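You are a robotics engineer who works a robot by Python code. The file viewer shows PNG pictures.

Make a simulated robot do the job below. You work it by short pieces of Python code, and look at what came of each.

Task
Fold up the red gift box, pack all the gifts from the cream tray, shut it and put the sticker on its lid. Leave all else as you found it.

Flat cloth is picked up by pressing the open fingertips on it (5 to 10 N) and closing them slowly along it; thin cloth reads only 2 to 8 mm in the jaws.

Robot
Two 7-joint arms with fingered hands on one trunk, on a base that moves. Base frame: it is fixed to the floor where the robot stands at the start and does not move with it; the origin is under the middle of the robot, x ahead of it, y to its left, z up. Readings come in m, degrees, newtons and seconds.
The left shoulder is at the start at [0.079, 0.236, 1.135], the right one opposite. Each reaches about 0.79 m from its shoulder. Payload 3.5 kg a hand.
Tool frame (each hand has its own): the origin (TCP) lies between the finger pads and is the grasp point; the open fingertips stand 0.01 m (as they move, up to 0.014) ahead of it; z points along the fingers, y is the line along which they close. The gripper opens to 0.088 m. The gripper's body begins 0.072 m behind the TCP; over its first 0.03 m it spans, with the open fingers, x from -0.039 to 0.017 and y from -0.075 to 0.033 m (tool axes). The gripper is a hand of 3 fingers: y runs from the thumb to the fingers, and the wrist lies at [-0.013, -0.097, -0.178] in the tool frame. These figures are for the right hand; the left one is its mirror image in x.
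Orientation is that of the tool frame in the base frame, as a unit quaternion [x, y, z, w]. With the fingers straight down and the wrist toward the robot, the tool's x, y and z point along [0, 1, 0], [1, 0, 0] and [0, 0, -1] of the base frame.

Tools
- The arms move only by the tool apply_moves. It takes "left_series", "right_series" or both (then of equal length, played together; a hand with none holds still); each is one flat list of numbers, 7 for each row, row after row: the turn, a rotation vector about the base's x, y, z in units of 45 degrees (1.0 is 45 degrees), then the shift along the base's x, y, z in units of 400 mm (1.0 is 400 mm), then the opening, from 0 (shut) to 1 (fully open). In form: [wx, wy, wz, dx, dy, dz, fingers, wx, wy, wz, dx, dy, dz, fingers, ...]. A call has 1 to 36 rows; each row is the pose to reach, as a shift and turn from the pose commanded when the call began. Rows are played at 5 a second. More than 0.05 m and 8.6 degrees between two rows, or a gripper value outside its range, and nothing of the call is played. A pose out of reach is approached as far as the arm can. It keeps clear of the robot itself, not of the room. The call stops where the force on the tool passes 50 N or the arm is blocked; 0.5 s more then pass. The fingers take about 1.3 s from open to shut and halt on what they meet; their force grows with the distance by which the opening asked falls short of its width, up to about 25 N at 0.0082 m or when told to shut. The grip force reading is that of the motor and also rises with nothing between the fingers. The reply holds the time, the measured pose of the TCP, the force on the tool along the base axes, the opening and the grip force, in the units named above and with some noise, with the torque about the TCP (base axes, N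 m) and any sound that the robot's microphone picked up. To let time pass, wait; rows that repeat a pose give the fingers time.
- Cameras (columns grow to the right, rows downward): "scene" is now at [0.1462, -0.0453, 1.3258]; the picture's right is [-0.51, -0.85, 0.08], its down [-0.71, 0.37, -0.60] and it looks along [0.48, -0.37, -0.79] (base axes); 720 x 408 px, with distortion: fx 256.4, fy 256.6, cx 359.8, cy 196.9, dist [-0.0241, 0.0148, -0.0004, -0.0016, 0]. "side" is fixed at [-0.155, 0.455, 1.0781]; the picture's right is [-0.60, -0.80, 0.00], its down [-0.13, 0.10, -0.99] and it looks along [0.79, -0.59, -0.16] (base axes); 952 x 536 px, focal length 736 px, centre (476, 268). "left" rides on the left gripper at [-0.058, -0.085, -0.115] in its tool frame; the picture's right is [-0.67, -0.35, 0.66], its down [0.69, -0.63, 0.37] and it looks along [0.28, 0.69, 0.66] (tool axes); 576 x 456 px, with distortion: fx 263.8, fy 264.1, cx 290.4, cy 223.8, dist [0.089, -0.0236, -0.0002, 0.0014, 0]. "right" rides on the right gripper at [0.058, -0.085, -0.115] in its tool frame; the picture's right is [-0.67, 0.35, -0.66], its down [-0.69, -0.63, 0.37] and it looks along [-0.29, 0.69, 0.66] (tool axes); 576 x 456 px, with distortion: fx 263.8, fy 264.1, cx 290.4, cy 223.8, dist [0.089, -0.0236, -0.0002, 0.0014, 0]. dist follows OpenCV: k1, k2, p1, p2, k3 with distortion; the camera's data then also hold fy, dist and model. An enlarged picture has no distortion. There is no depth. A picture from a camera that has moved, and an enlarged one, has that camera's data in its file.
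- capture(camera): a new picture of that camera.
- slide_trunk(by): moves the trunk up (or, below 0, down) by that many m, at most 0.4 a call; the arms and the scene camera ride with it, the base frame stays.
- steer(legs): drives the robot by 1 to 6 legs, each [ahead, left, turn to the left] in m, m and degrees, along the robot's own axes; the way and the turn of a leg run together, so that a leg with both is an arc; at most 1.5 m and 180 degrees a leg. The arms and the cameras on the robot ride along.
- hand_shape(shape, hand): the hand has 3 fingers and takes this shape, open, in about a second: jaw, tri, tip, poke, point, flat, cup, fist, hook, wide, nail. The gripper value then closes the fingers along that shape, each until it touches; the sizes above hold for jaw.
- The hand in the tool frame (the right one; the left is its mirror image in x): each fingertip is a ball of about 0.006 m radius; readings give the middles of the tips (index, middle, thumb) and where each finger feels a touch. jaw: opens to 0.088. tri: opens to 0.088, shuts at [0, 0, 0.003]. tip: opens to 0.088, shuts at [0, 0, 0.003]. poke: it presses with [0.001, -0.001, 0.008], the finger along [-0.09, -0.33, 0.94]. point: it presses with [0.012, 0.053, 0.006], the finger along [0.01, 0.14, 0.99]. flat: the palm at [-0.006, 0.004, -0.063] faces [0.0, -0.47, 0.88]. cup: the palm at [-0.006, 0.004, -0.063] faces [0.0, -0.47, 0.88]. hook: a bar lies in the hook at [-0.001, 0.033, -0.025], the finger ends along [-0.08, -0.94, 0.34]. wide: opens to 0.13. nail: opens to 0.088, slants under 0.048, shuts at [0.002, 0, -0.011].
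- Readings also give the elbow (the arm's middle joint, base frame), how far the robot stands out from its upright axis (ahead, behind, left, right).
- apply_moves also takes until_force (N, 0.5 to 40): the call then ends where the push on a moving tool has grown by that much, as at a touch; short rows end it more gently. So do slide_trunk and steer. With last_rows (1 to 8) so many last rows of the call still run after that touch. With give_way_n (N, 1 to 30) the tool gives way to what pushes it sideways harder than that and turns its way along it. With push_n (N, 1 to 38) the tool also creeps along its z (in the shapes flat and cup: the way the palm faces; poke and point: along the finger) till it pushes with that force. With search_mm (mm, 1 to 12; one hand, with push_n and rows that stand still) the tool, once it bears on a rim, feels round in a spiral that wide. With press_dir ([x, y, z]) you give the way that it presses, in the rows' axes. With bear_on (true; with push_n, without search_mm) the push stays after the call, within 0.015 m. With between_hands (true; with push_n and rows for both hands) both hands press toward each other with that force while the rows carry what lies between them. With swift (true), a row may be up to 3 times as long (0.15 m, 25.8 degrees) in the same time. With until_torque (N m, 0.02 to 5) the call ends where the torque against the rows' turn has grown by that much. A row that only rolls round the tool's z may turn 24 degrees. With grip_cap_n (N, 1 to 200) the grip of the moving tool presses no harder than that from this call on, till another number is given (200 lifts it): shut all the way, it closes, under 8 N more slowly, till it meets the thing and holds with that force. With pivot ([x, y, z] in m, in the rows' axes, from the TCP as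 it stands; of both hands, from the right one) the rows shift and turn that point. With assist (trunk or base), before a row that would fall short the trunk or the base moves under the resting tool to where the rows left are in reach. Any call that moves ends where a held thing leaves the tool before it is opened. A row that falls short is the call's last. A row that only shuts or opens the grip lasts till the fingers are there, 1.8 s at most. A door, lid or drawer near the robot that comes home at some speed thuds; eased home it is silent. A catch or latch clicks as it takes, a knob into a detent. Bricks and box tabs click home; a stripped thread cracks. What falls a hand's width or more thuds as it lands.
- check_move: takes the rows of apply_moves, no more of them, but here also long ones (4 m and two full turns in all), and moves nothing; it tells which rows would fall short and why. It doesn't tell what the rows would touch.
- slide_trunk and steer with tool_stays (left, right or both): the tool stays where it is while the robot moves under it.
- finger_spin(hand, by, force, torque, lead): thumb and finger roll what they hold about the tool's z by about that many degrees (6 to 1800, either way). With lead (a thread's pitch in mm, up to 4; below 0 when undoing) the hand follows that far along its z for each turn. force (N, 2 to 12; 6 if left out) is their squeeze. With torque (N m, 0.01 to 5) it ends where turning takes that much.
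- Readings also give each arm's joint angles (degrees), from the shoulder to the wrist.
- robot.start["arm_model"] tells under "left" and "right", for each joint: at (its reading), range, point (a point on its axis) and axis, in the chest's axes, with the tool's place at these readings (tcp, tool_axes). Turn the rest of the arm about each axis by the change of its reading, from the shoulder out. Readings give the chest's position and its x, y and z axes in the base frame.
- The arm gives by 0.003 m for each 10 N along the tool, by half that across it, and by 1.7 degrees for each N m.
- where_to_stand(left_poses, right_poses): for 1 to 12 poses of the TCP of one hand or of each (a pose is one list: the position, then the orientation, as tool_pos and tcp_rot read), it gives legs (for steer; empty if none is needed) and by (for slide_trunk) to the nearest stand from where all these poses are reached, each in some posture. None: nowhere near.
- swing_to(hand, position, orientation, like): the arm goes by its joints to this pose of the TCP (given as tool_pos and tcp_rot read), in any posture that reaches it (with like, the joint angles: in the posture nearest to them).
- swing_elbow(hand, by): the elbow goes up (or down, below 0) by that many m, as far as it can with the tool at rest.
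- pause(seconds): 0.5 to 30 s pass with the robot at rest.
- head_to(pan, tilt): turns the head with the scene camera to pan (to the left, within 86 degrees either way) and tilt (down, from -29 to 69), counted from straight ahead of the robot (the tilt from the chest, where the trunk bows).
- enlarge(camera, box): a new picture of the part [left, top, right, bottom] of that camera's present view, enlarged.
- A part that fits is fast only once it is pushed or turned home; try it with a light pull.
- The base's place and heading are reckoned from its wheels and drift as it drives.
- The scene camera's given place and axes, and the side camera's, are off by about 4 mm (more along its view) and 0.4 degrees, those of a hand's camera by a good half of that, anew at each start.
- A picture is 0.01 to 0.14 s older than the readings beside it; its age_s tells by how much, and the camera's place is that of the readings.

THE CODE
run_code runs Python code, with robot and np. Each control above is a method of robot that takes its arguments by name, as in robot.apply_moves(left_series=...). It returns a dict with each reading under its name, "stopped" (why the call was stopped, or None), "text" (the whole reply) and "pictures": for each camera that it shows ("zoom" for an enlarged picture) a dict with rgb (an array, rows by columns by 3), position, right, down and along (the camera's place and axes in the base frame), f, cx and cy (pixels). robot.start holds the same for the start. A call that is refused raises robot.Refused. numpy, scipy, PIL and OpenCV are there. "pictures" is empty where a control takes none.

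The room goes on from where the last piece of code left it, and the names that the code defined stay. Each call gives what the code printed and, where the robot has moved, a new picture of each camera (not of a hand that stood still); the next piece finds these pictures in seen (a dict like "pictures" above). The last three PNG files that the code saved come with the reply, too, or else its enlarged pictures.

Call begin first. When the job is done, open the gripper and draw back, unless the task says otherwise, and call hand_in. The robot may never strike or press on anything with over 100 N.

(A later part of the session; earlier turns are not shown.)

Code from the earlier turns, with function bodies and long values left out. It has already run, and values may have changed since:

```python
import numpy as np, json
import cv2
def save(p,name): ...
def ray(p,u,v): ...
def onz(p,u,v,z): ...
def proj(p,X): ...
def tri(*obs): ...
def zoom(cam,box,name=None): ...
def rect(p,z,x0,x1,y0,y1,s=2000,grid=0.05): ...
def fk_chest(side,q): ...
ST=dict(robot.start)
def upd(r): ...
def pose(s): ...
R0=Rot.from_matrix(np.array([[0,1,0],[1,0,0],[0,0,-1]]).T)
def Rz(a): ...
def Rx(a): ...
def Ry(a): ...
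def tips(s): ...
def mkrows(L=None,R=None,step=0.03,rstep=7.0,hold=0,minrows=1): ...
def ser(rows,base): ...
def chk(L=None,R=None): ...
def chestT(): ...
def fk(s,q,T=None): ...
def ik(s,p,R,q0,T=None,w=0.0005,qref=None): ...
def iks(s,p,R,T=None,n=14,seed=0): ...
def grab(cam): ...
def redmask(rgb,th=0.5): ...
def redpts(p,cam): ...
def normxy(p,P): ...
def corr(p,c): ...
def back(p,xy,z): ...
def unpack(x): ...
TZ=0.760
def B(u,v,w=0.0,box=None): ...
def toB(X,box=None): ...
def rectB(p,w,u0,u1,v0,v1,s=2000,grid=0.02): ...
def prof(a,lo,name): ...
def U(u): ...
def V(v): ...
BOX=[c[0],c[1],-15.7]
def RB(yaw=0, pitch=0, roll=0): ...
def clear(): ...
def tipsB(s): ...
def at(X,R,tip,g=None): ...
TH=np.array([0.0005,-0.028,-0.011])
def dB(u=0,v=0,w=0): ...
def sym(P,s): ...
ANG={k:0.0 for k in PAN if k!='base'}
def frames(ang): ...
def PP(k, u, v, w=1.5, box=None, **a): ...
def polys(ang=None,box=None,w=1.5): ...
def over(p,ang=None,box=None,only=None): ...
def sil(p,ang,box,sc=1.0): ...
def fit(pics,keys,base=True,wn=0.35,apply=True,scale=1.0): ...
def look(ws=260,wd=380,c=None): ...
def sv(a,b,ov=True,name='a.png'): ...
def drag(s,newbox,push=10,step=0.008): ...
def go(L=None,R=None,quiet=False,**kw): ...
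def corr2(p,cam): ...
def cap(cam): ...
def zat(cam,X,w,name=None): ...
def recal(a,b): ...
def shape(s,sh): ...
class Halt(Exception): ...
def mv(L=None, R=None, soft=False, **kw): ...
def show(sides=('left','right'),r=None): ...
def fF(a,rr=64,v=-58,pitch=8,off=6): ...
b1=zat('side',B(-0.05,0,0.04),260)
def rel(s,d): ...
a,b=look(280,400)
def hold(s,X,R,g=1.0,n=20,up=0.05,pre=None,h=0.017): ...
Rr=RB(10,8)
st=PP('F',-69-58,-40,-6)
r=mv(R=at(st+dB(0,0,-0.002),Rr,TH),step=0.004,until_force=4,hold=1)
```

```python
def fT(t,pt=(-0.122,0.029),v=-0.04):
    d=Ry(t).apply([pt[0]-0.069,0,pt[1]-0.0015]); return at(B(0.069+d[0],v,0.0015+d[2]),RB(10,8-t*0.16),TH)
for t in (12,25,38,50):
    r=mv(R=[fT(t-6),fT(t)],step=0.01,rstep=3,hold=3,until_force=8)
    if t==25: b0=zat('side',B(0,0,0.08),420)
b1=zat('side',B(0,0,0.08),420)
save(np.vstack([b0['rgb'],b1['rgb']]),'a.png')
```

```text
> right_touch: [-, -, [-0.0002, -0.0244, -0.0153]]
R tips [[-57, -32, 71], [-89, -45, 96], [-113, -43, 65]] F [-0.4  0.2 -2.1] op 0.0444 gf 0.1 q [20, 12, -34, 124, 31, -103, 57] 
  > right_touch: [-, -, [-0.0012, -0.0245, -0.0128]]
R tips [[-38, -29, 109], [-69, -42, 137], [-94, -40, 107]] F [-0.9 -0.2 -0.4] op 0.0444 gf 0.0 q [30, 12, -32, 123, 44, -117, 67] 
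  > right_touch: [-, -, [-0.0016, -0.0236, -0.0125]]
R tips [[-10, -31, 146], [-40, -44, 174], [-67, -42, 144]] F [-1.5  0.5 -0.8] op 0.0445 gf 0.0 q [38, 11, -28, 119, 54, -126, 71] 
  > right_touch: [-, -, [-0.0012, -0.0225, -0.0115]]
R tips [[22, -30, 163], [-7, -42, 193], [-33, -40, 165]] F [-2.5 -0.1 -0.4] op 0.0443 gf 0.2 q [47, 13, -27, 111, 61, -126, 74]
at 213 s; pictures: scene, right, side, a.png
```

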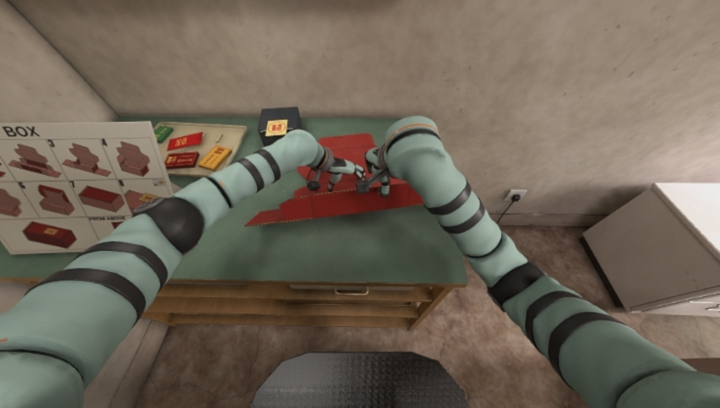

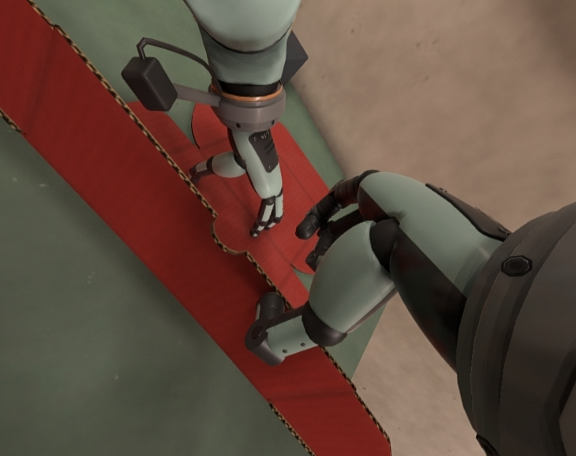

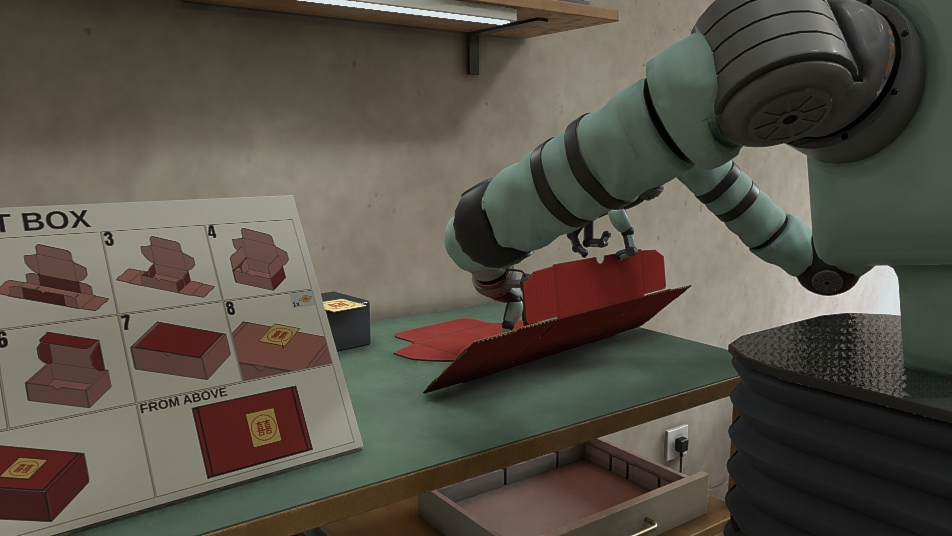

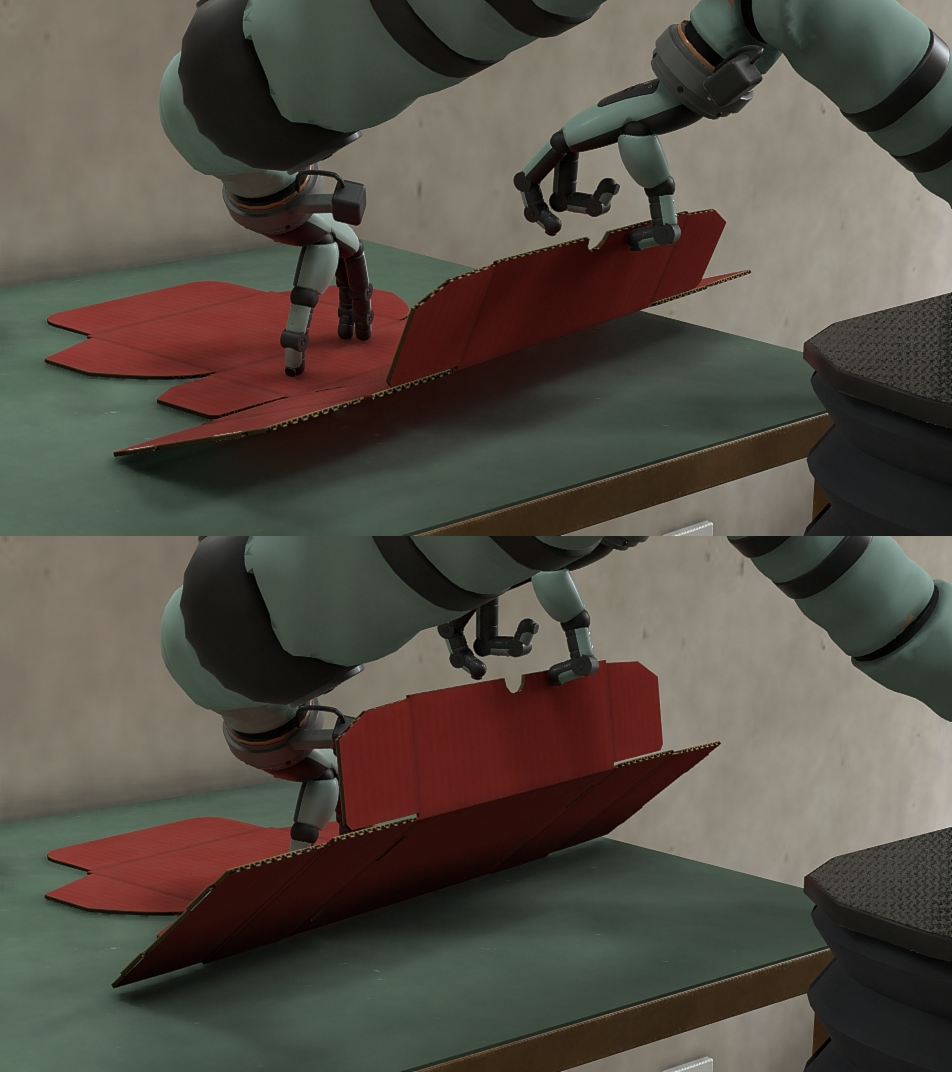

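```python
r=mv(R=[fT(t) for t in (44,38,32,26,20,14,8)],step=0.01,rstep=3,hold=2,until_force=8)
b0=zat('side',B(0,0,0.08),420)
r=mv(R=rel('right',dB(-0.03,0,0.0)),quiet=True)
r=mv(R=rel('right',dB(0,-0.08,0.10)),quiet=True)
r=mv(L=[rel('left',dB(0,0,0.03)),rel('left',dB(-0.03,0.0,0.07)),rel('left',dB(-0.10,0.0,0.09))],step=0.008,hold=2)
b1=zat('side',B(0,0,0.08),420)
save(np.vstack([b0['rgb'],b1['rgb']]),'a.png')
```

```text
R tips [[-62, -31, 64], [-95, -44, 89], [-118, -41, 58]] F [-0.4  0.1  0.8] op 0.0448 gf 0.0 q [26, 23, -43, 124, 34, -100, 70] 
L tips [[17, -28, 88], [30, -25, 88], [-4, 70, 89]] F [ 0.5  0.4 -0.1] op 0.084 gf 0.0 q [65, 42, -60, 98, 87, -64, 15] clr 0.17
at 228 s; pictures: scene, right, left, side, a.png
```

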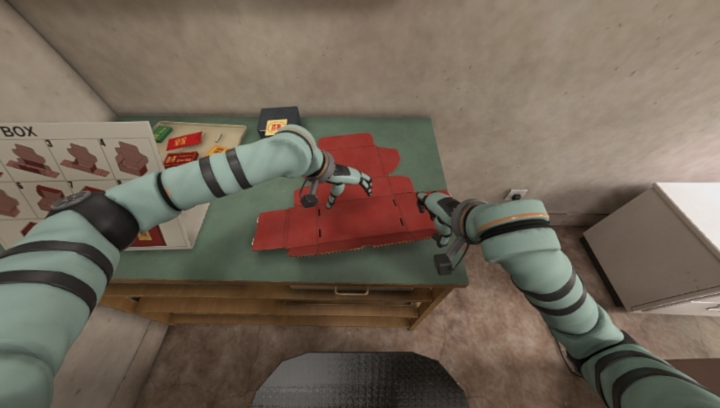

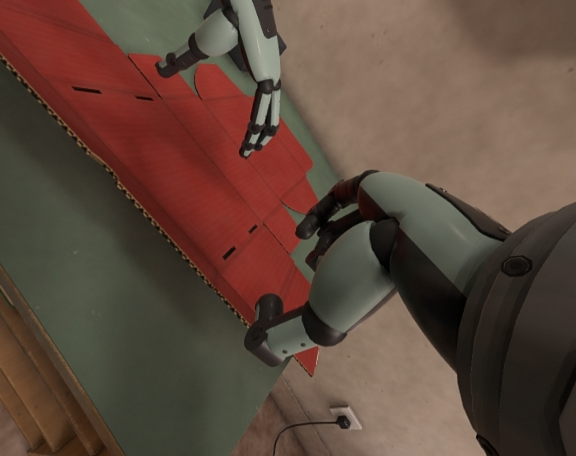

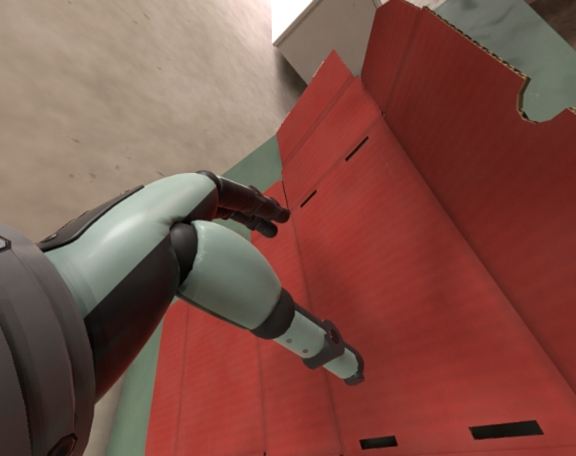

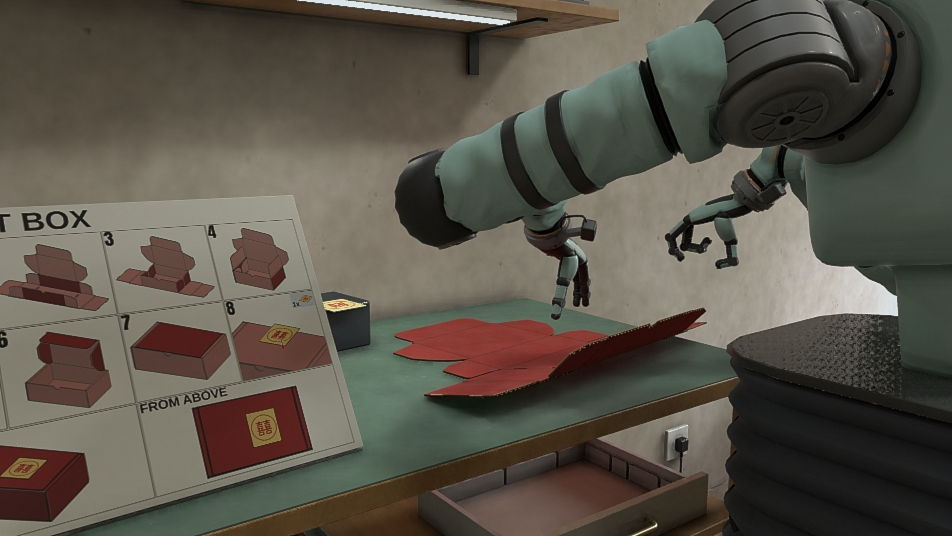

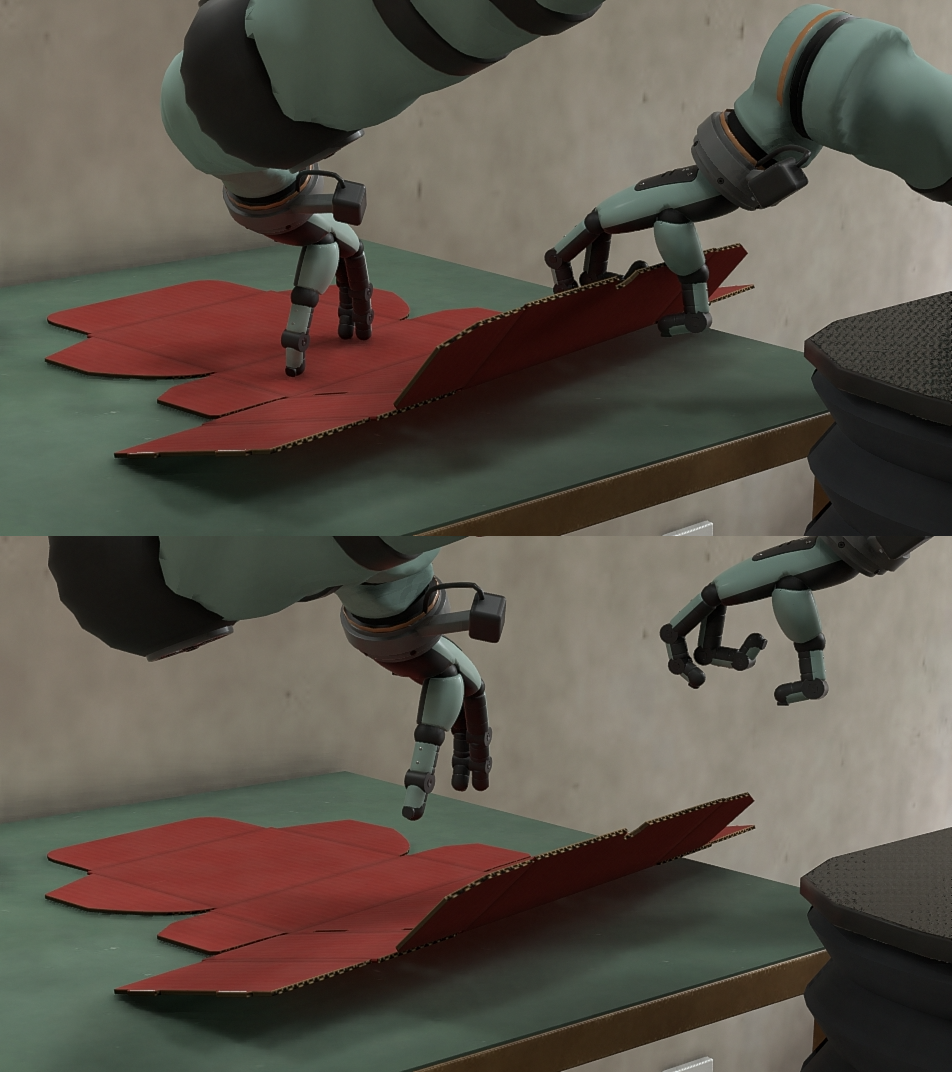

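```python
r=go(L=[(B(0.015,0.038,0.06),RB(-80),1.0)],quiet=True)
r=mv(L=[(B(0.015,0.038,0.02),RB(-80),1.0)],step=0.006,until_force=8,quiet=True)
r=mv(L=(None,),minrows=8,push_n=22,bear_on=True)
ANG['K']=13
a,b=look(240,400); fit([a,b],['F','K']); sv(a,b)
```

```text
> left_touch: [-, [0.0072, 0.0526, 0.0095], [0.0004, -0.0518, 0.0065]]
L tips [[17, -14, 10], [31, -11, 10], [6, 87, 7]] F [-2.6  5.5 24.1] op 0.0839 gf 0.0 q [56, 38, -59, 87, 88, -55, -7] clr 0.15
box [ 0.5945 -0.3106  8.3   ] {'F': np.float64(32.5), 'K': np.float64(13.5)}
at 234 s; pictures: scene, left, side, a.png
```

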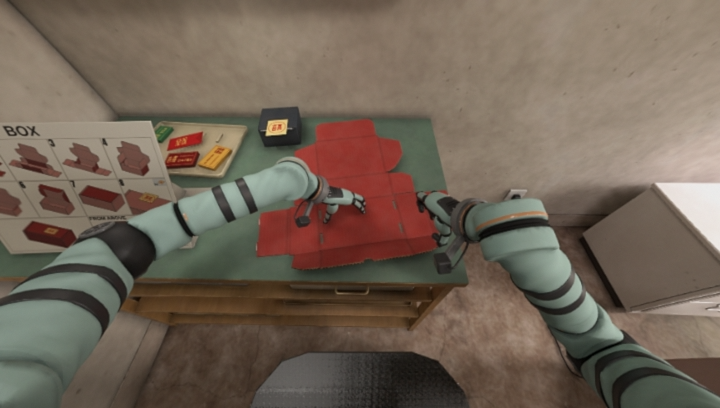

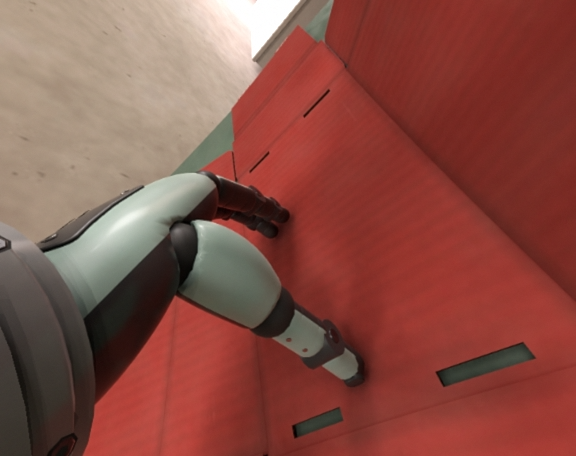

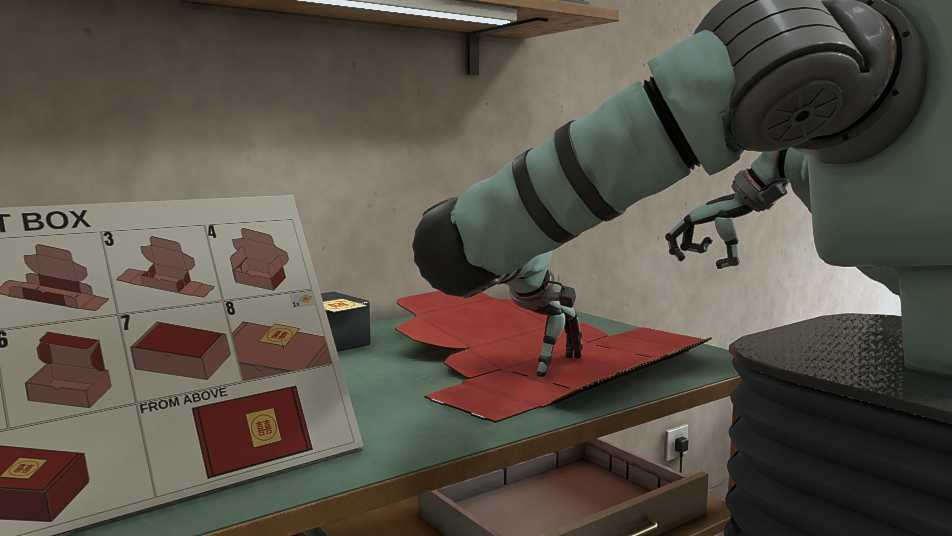

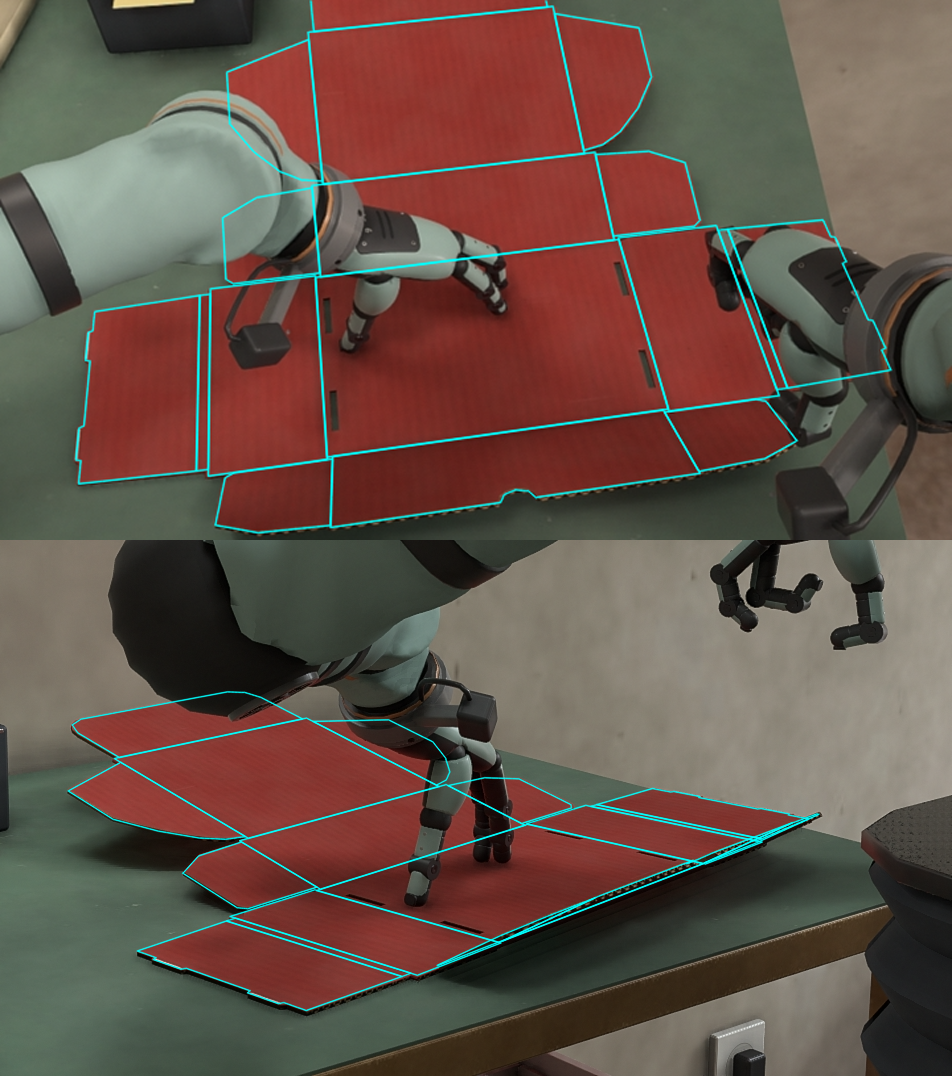

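```python
def fF(a,rr=62,v=-62,off=6): return at(PP('F',-69-rr,v,-off,F=a),RB(5,10-0.2*max(0,a-50)),TH)
s0=fF(20,64)
r=go(R=[(s0[0]+dB(-0.03,-0.04,0.07),s0[1]),(s0[0]+dB(-0.03,0,0),s0[1])],step=0.02,quiet=True)
r=mv(R=[s0,fF(28,64),fF(36,64),fF(45,63),fF(55),fF(65)],step=0.006,until_force=9,hold=3)
r=mv(R=[fF(a_) for a_ in (75,85,95)],step=0.006,until_force=9,hold=3)
r=mv(R=[fF(a_) for a_ in (105,112,120)],step=0.006,until_force=9,hold=3)
ANG['F']=118; a,b=look(240,330); fit([a,b],['F']); sv(a,b,name='b.png')
r=mv(R=[fF(a_) for a_ in (110,100,90,80,70)],step=0.008,hold=1)
ANG['F']=92; a,b=look(240,330); fit([a,b],['F']); print(ST['t'])
upd(robot.pause(seconds=15))
a,b=look(240,330); fit([a,b],['F']); print(ST['t']); sv(a,b)
```

```text
> right_touch: [-, -, [0.0008, -0.0241, -0.013]]
R tips [[-47, -57, 60], [-81, -68, 85], [-104, -62, 54]] F [-2.3  0.1 -2.7] op 0.0444 gf 0.1 q [25, 23, -39, 123, 32, -100, 70] 
  > right_touch: [-, -, [0.0, -0.024, -0.0114]]
R tips [[-16, -57, 65], [-47, -67, 94], [-73, -63, 66]] F [-2.9 -0.1 -1.7] op 0.0443 gf 0.1 q [32, 19, -34, 115, 43, -107, 69] 
  > right_touch: [-, -, [-0.002, -0.0247, -0.0041]]
R tips [[12, -57, 55], [-17, -67, 86], [-44, -63, 60]] F [-4.2 -0.2  0.9] op 0.0443 gf 0.0 q [37, 17, -32, 106, 48, -108, 67] 
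box [ 0.5933 -0.3111  8.3   ] {'F': np.float64(122.8)}
R tips [[-41, -58, 63], [-74, -68, 89], [-98, -61, 58]] F [-0.7  0.4 -0.7] op 0.0446 gf 0.0 q [26, 22, -38, 122, 34, -102, 70] 
box [ 0.595  -0.3111  8.6   ] {'F': np.float64(81.5)}
249.6
box [ 0.5945 -0.3111  8.6   ] {'F': np.float64(82.0)}
265.6
at 266 s; pictures: scene, right, left, side, b.png, a.png
```

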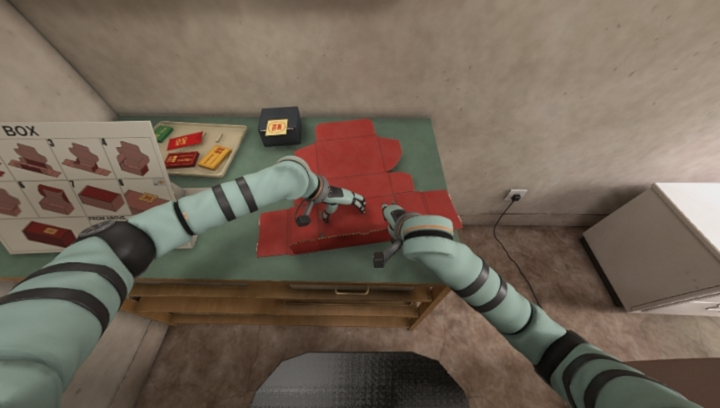

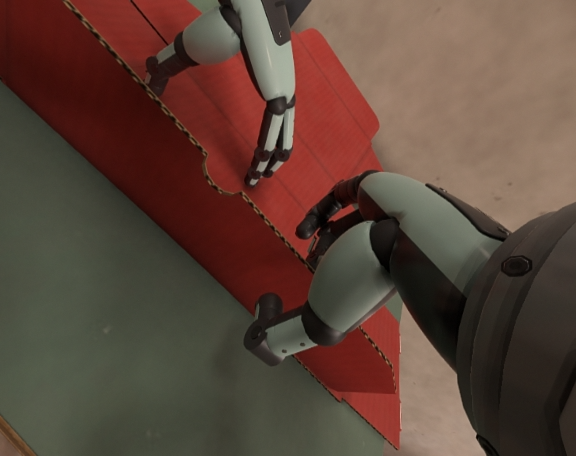

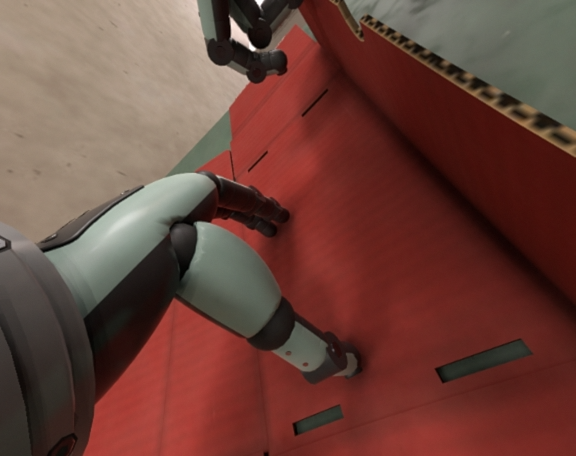

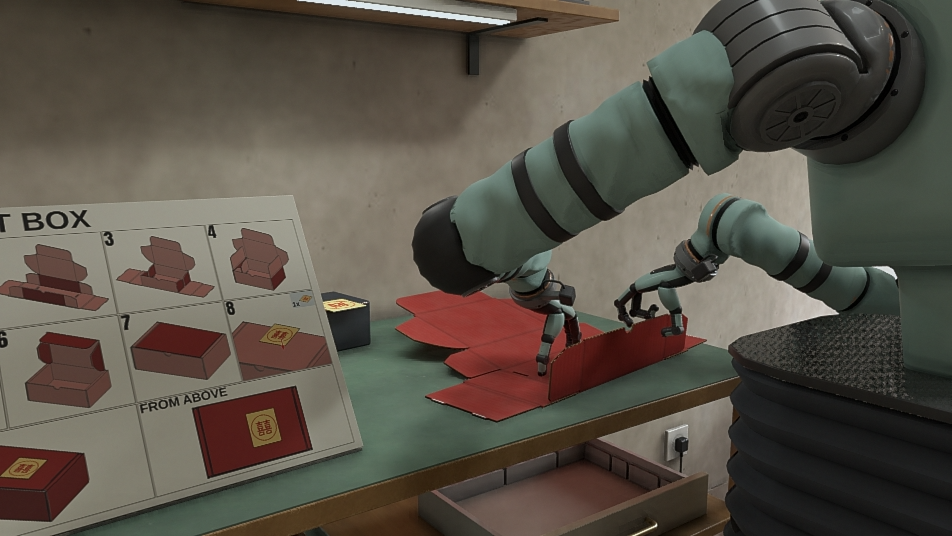

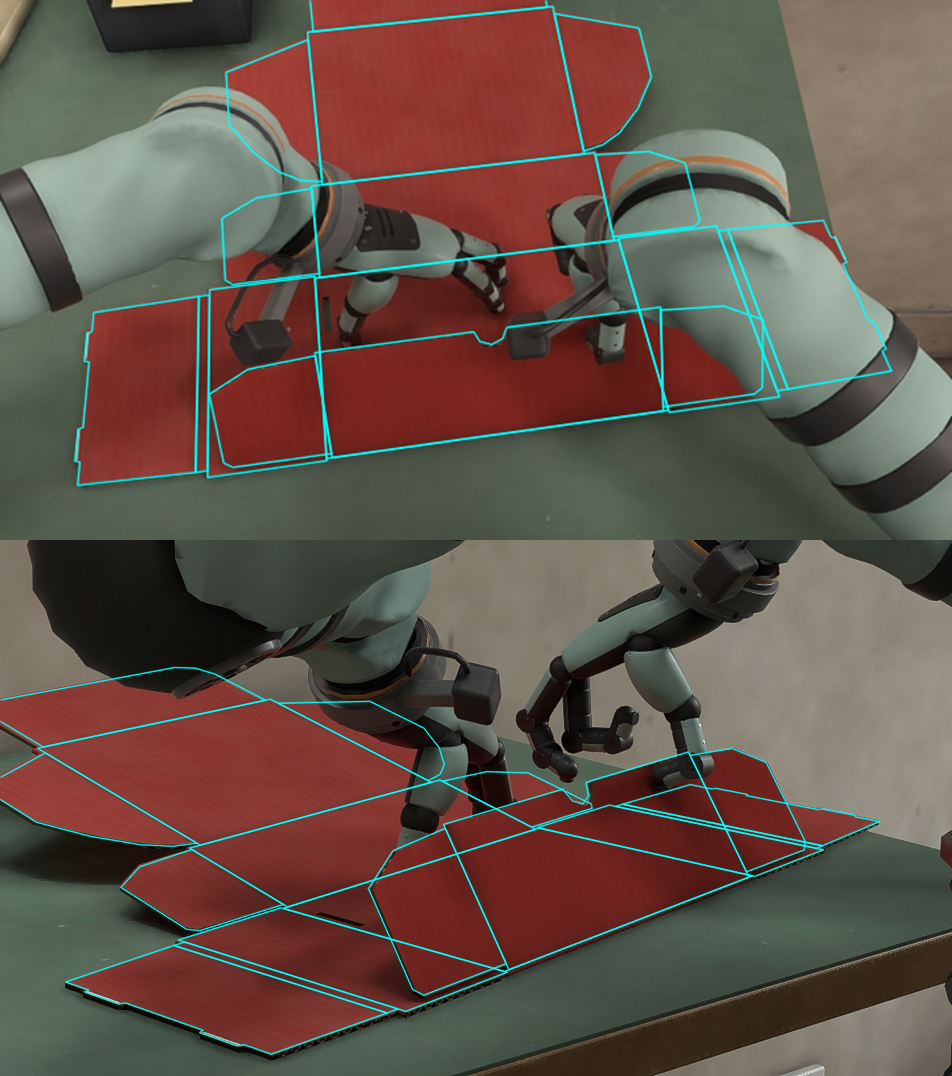

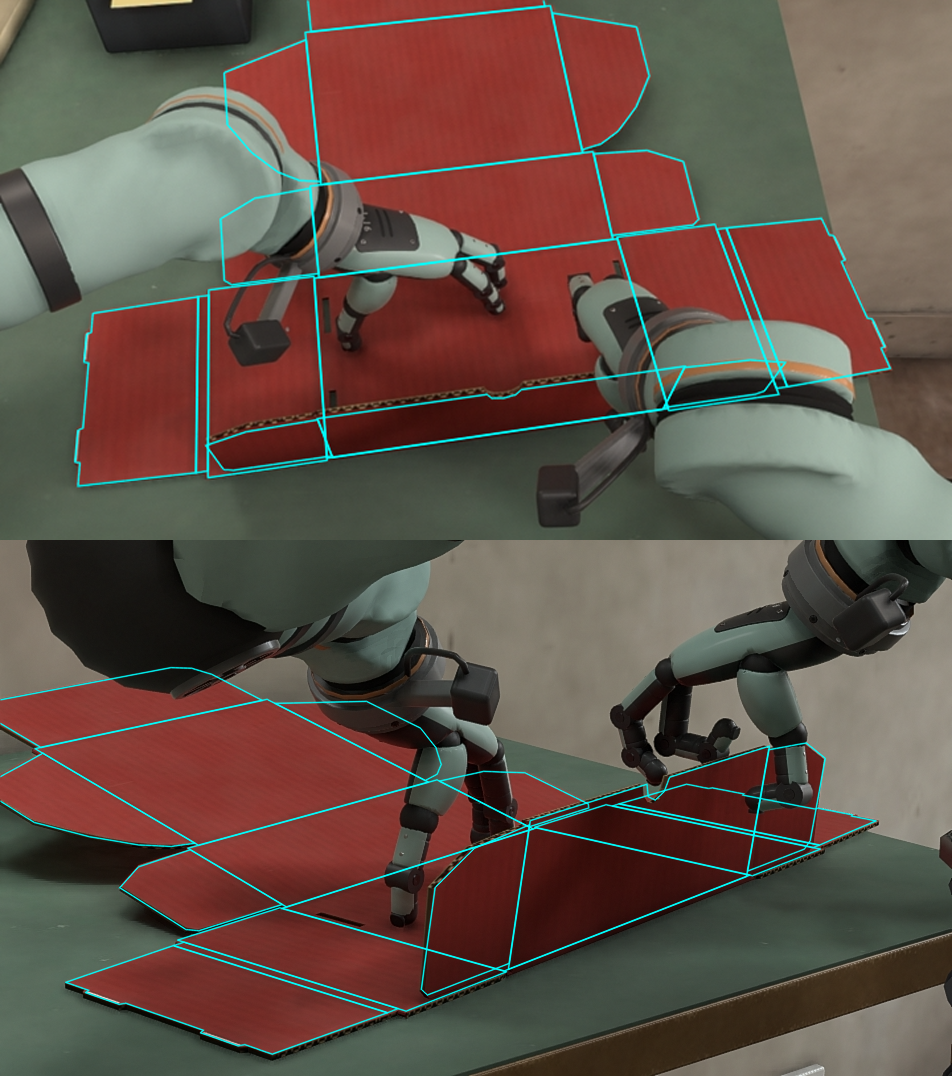

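```python
FREE={'F':[((-142,105),(-142,12)),((-142,-12),(-142,-105))]}
for n,s in (('L',1),('R',-1)):
    FREE['F'+n]=[((-140,108*s),(-137,145*s)),((-137,145*s),(-124,170*s))]
    FREE['K'+n]=[((139.5,108*s),(137,145*s)),((137,145*s),(124,170*s))]
    FREE['W'+n]=[((269,100*s),(247,161*s)),((247,161*s),(201,161*s)),((201,161*s),(175,145*s))]
    FREE['I'+n]=[((-66,190*s),(-63.5,259*s)),((-63,259*s),(63,259*s)),((66,190*s),(63.5,259*s))]
    FREE['S'+n]=[((-70.5,110*s),(-70.5,181*s))]
FREE['T']=[((341,74),(341,-74))]
def edgeang(p,key,pans=None,rng=12,apply=True):
    a=p['rgb'].astype(np.float32); red=(a[...,0]-a[...,1])/(a.sum(2)+10); grn=(a[...,1]-a[...,0])/(a.sum(2)+10)
    g=a[...,1]; E=np.sqrt(np.maximum(cv2.GaussianBlur(g*g,(0,0),1.3)-cv2.GaussianBlur(g,(0,0),1.3)**2,0))
    E=np.minimum(E,22)*((red<0.27)&(grn<0.01))
    E=cv2.GaussianBlur(E.astype(np.float32),(0,0),1.0); res=[]
    for an in np.arange(ANG[key]-rng,ANG[key]+rng,0.5):
        Fm=frames({**ANG,key:an}); P=[]
        for k in (pans or [key]):
            for p0,p1 in FREE[k]:
                Q=np.c_[np.linspace(p0,p1,20),np.full(20,1.5)]/1000; P.append(Q@Fm[k][0].T+Fm[k][1])
        P=np.array([BOX[0],BOX[1],TZ])+Rz(BOX[2]).apply(np.vstack(P)); uv=proj(p,P).astype(np.float32)
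        res.append((float(cv2.remap(E,uv[None,:,0],uv[None,:,1],cv2.INTER_LINEAR).mean()),an))
    sc,an=max(res); print(key,'edge angle',round(an,1),'score',round(sc,1))
    if apply: ANG[key]=float(an)
    return an
edgeang(a,'F',['F','FL'])
r=mv(R=[fF(a_) for a_ in (80,90,100,110,120,126.5)],step=0.006,until_force=9,hold=3)
ANG['F']=128; a=zat('scene',B(-0.03,0,0.04),200); edgeang(a,'F',['F','FL'])
r=mv(R=[fF(a_) for a_ in (115,105,95,85,75)],step=0.008,quiet=True)
r=mv(R=[rel('right',dB(-0.005,0,0.04)),rel('right',dB(0,-0.15,0.07))],quiet=True)
ANG['F']=91; a,b=look(240,330); edgeang(a,'F',['F','FL','FR']); sv(a,b)
```

```text
F edge angle 85.0 score 13.8
  > right_touch: [-, -, [-0.003, -0.0252, -0.0044]]
R tips [[18, -57, 50], [-10, -68, 82], [-38, -63, 55]] F [-3.4  0.   0.6] op 0.0441 gf 0.0 q [38, 17, -32, 103, 49, -107, 66] 
F edge angle 127.5 score 2.7
F edge angle 90.5 score 14.1
at 277 s; pictures: scene, right, side, a.png
```

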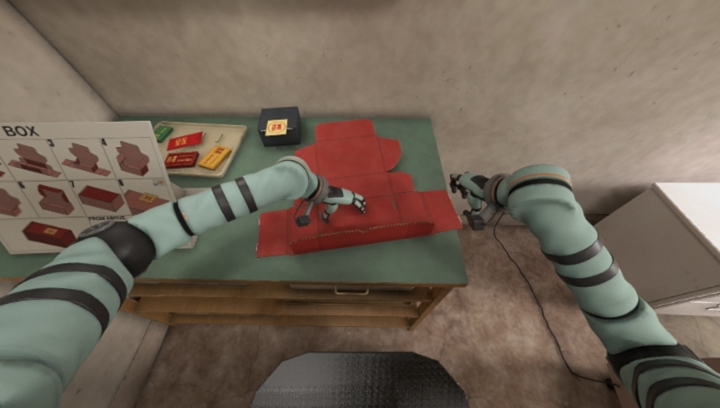

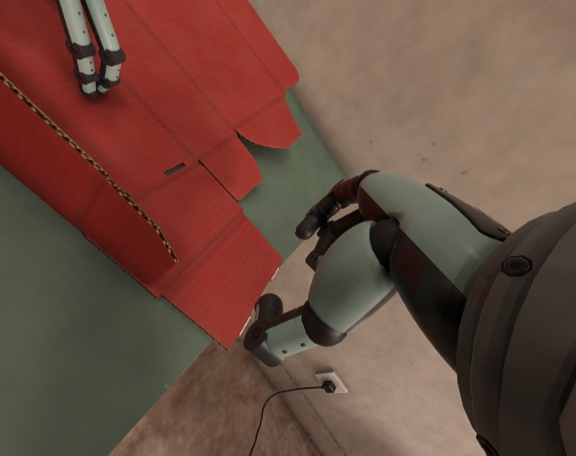

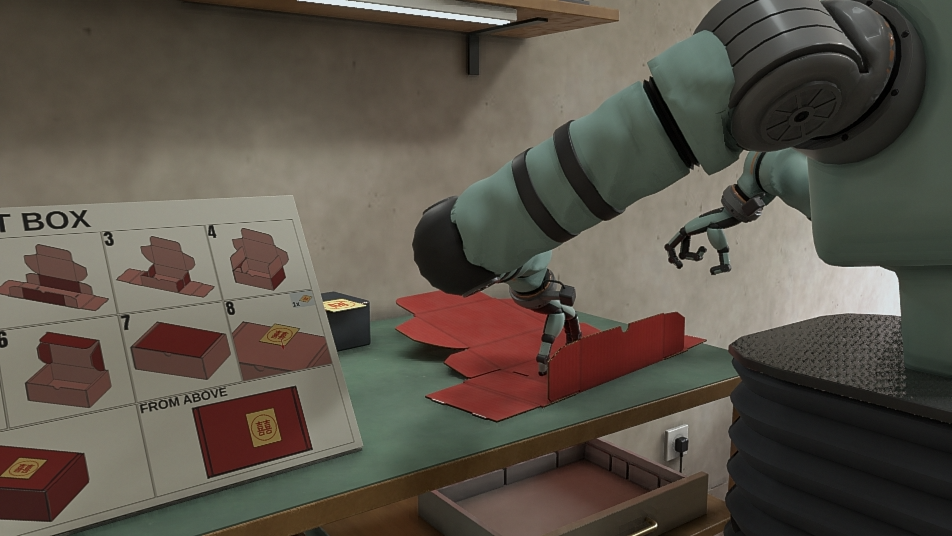

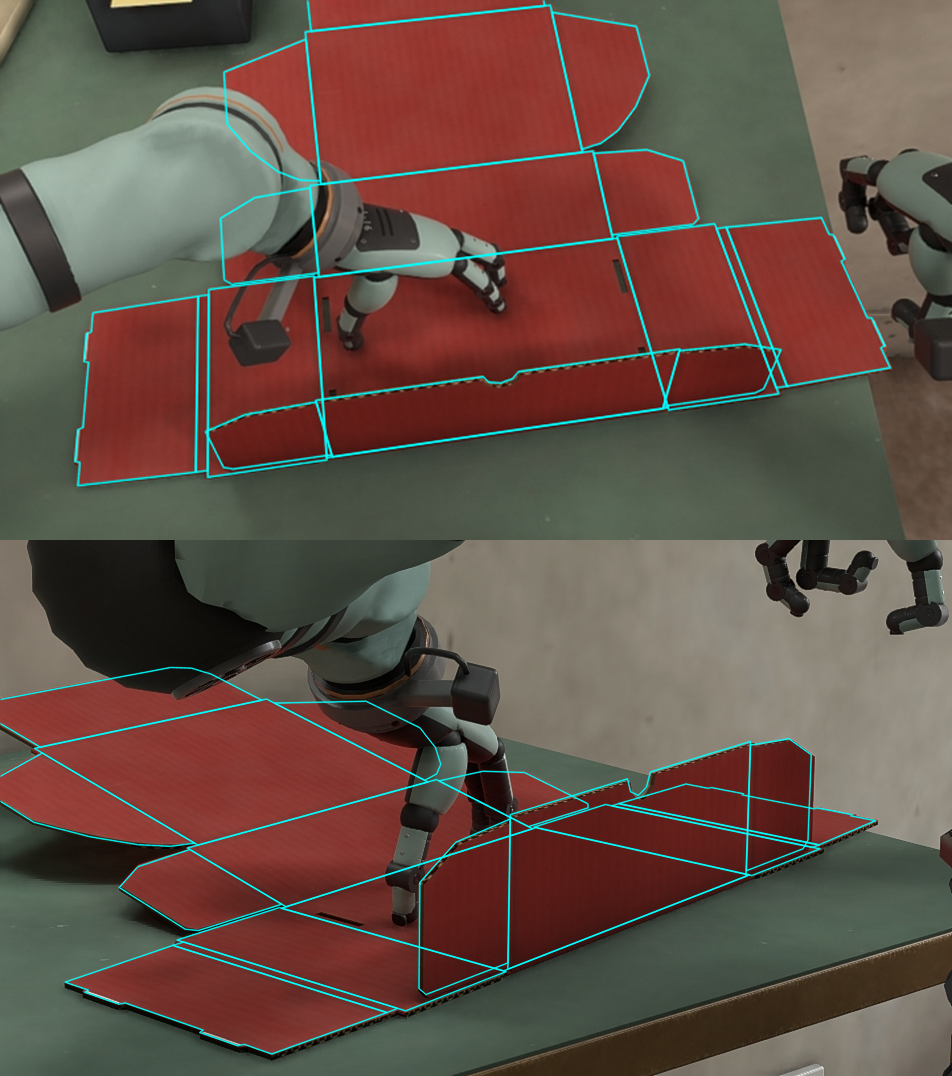

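```python
def handview(s,cam='side',S=2200):
    p,R=pose(s); z=zat(cam,p+R.apply([0,-0.02,-0.06]),260)
    ys=np.arange(0.10,-0.11,-1/S); zs=np.arange(-0.15,0.025,1/S)
    Zg,Yg=np.meshgrid(zs,ys,indexing='ij'); P=p+R.apply(np.stack([np.zeros(Zg.size),Yg.ravel(),Zg.ravel()],1))
    uv=proj(z,P).reshape(*Zg.shape,2).astype(np.float32); im=cv2.remap(z['rgb'],uv[...,0],uv[...,1],cv2.INTER_CUBIC)
    im=np.clip(im.astype(float)*1.5,0,255).astype(np.uint8)
    for y in range(-100,100,20):
        cv2.putText(im,str(y),(int((0.1-y/1000)*S)-10,10),0,0.33,(255,255,0),1)
        for zz in range(-140,21,20): cv2.circle(im,(int((0.1-y/1000)*S),int((zz/1000+0.15)*S)),1,(255,255,0),-1)
    for zz in range(-140,21,20): cv2.putText(im,str(zz),(0,int((zz/1000+0.15)*S)+4),0,0.33,(255,255,0),1)
    return im
r=go(R=([0.62,-0.56,0.90],Rz(37)*R0),quiet=True)
ims=[handview('right')]; print('nail',ST['right_fingertips'])
shape('right','jaw')
for g in (1.0,0.4,0.0):
    mv(R=(None,None,g),hold=4,quiet=True); ims.append(handview('right')); print(g,ST['right_fingertips'])
for sh in ('poke','point','flat','hook','wide'):
    shape('right',sh); upd(robot.pause(seconds=0.5)); ims.append(handview('right')); print(sh,ST['right_fingertips'])
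shape('right','jaw')
save(np.vstack([np.hstack(ims[i:i+3]) for i in (0,3,6)]),'a.png')
```

```text
nail [[0.0005, 0.0281, -0.0106], [-0.0071, -0.0031, -0.0399], [0.0003, -0.0288, -0.0105]]
1.0 [[0.0054, 0.0501, 0.0023], [-0.0089, 0.0497, 0.0018], [-0.0004, -0.0505, 0.0012]]
0.4 [[0.0055, 0.0227, 0.0027], [-0.0091, 0.0238, 0.0035], [0.0006, -0.0241, 0.0023]]
0.0 [[0.0056, -0.001, 0.0022], [-0.0083, 0.0002, 0.0021], [-0.0005, 0.0005, 0.0002]]
poke [[0.0023, 0.0006, 0.0028], [-0.0075, -0.0029, -0.0396], [0.0067, -0.002, -0.034]]
point [[0.0119, 0.0529, 0.0004], [-0.0085, -0.0063, -0.0479], [0.015, 0.0263, -0.0237]]
flat [[0.0104, 0.0803, -0.0203], [-0.0092, 0.0888, -0.0157], [0.0344, 0.0474, -0.0404]]
hook [[0.0067, 0.0281, -0.0141], [-0.0087, 0.0309, -0.0082], [0.0413, 0.0409, -0.0345]]
wide [[0.0054, 0.0706, -0.0117], [-0.0086, 0.0718, -0.011], [-0.0004, -0.0712, -0.0119]]
at 301 s; pictures: scene, right, side, a.png
```

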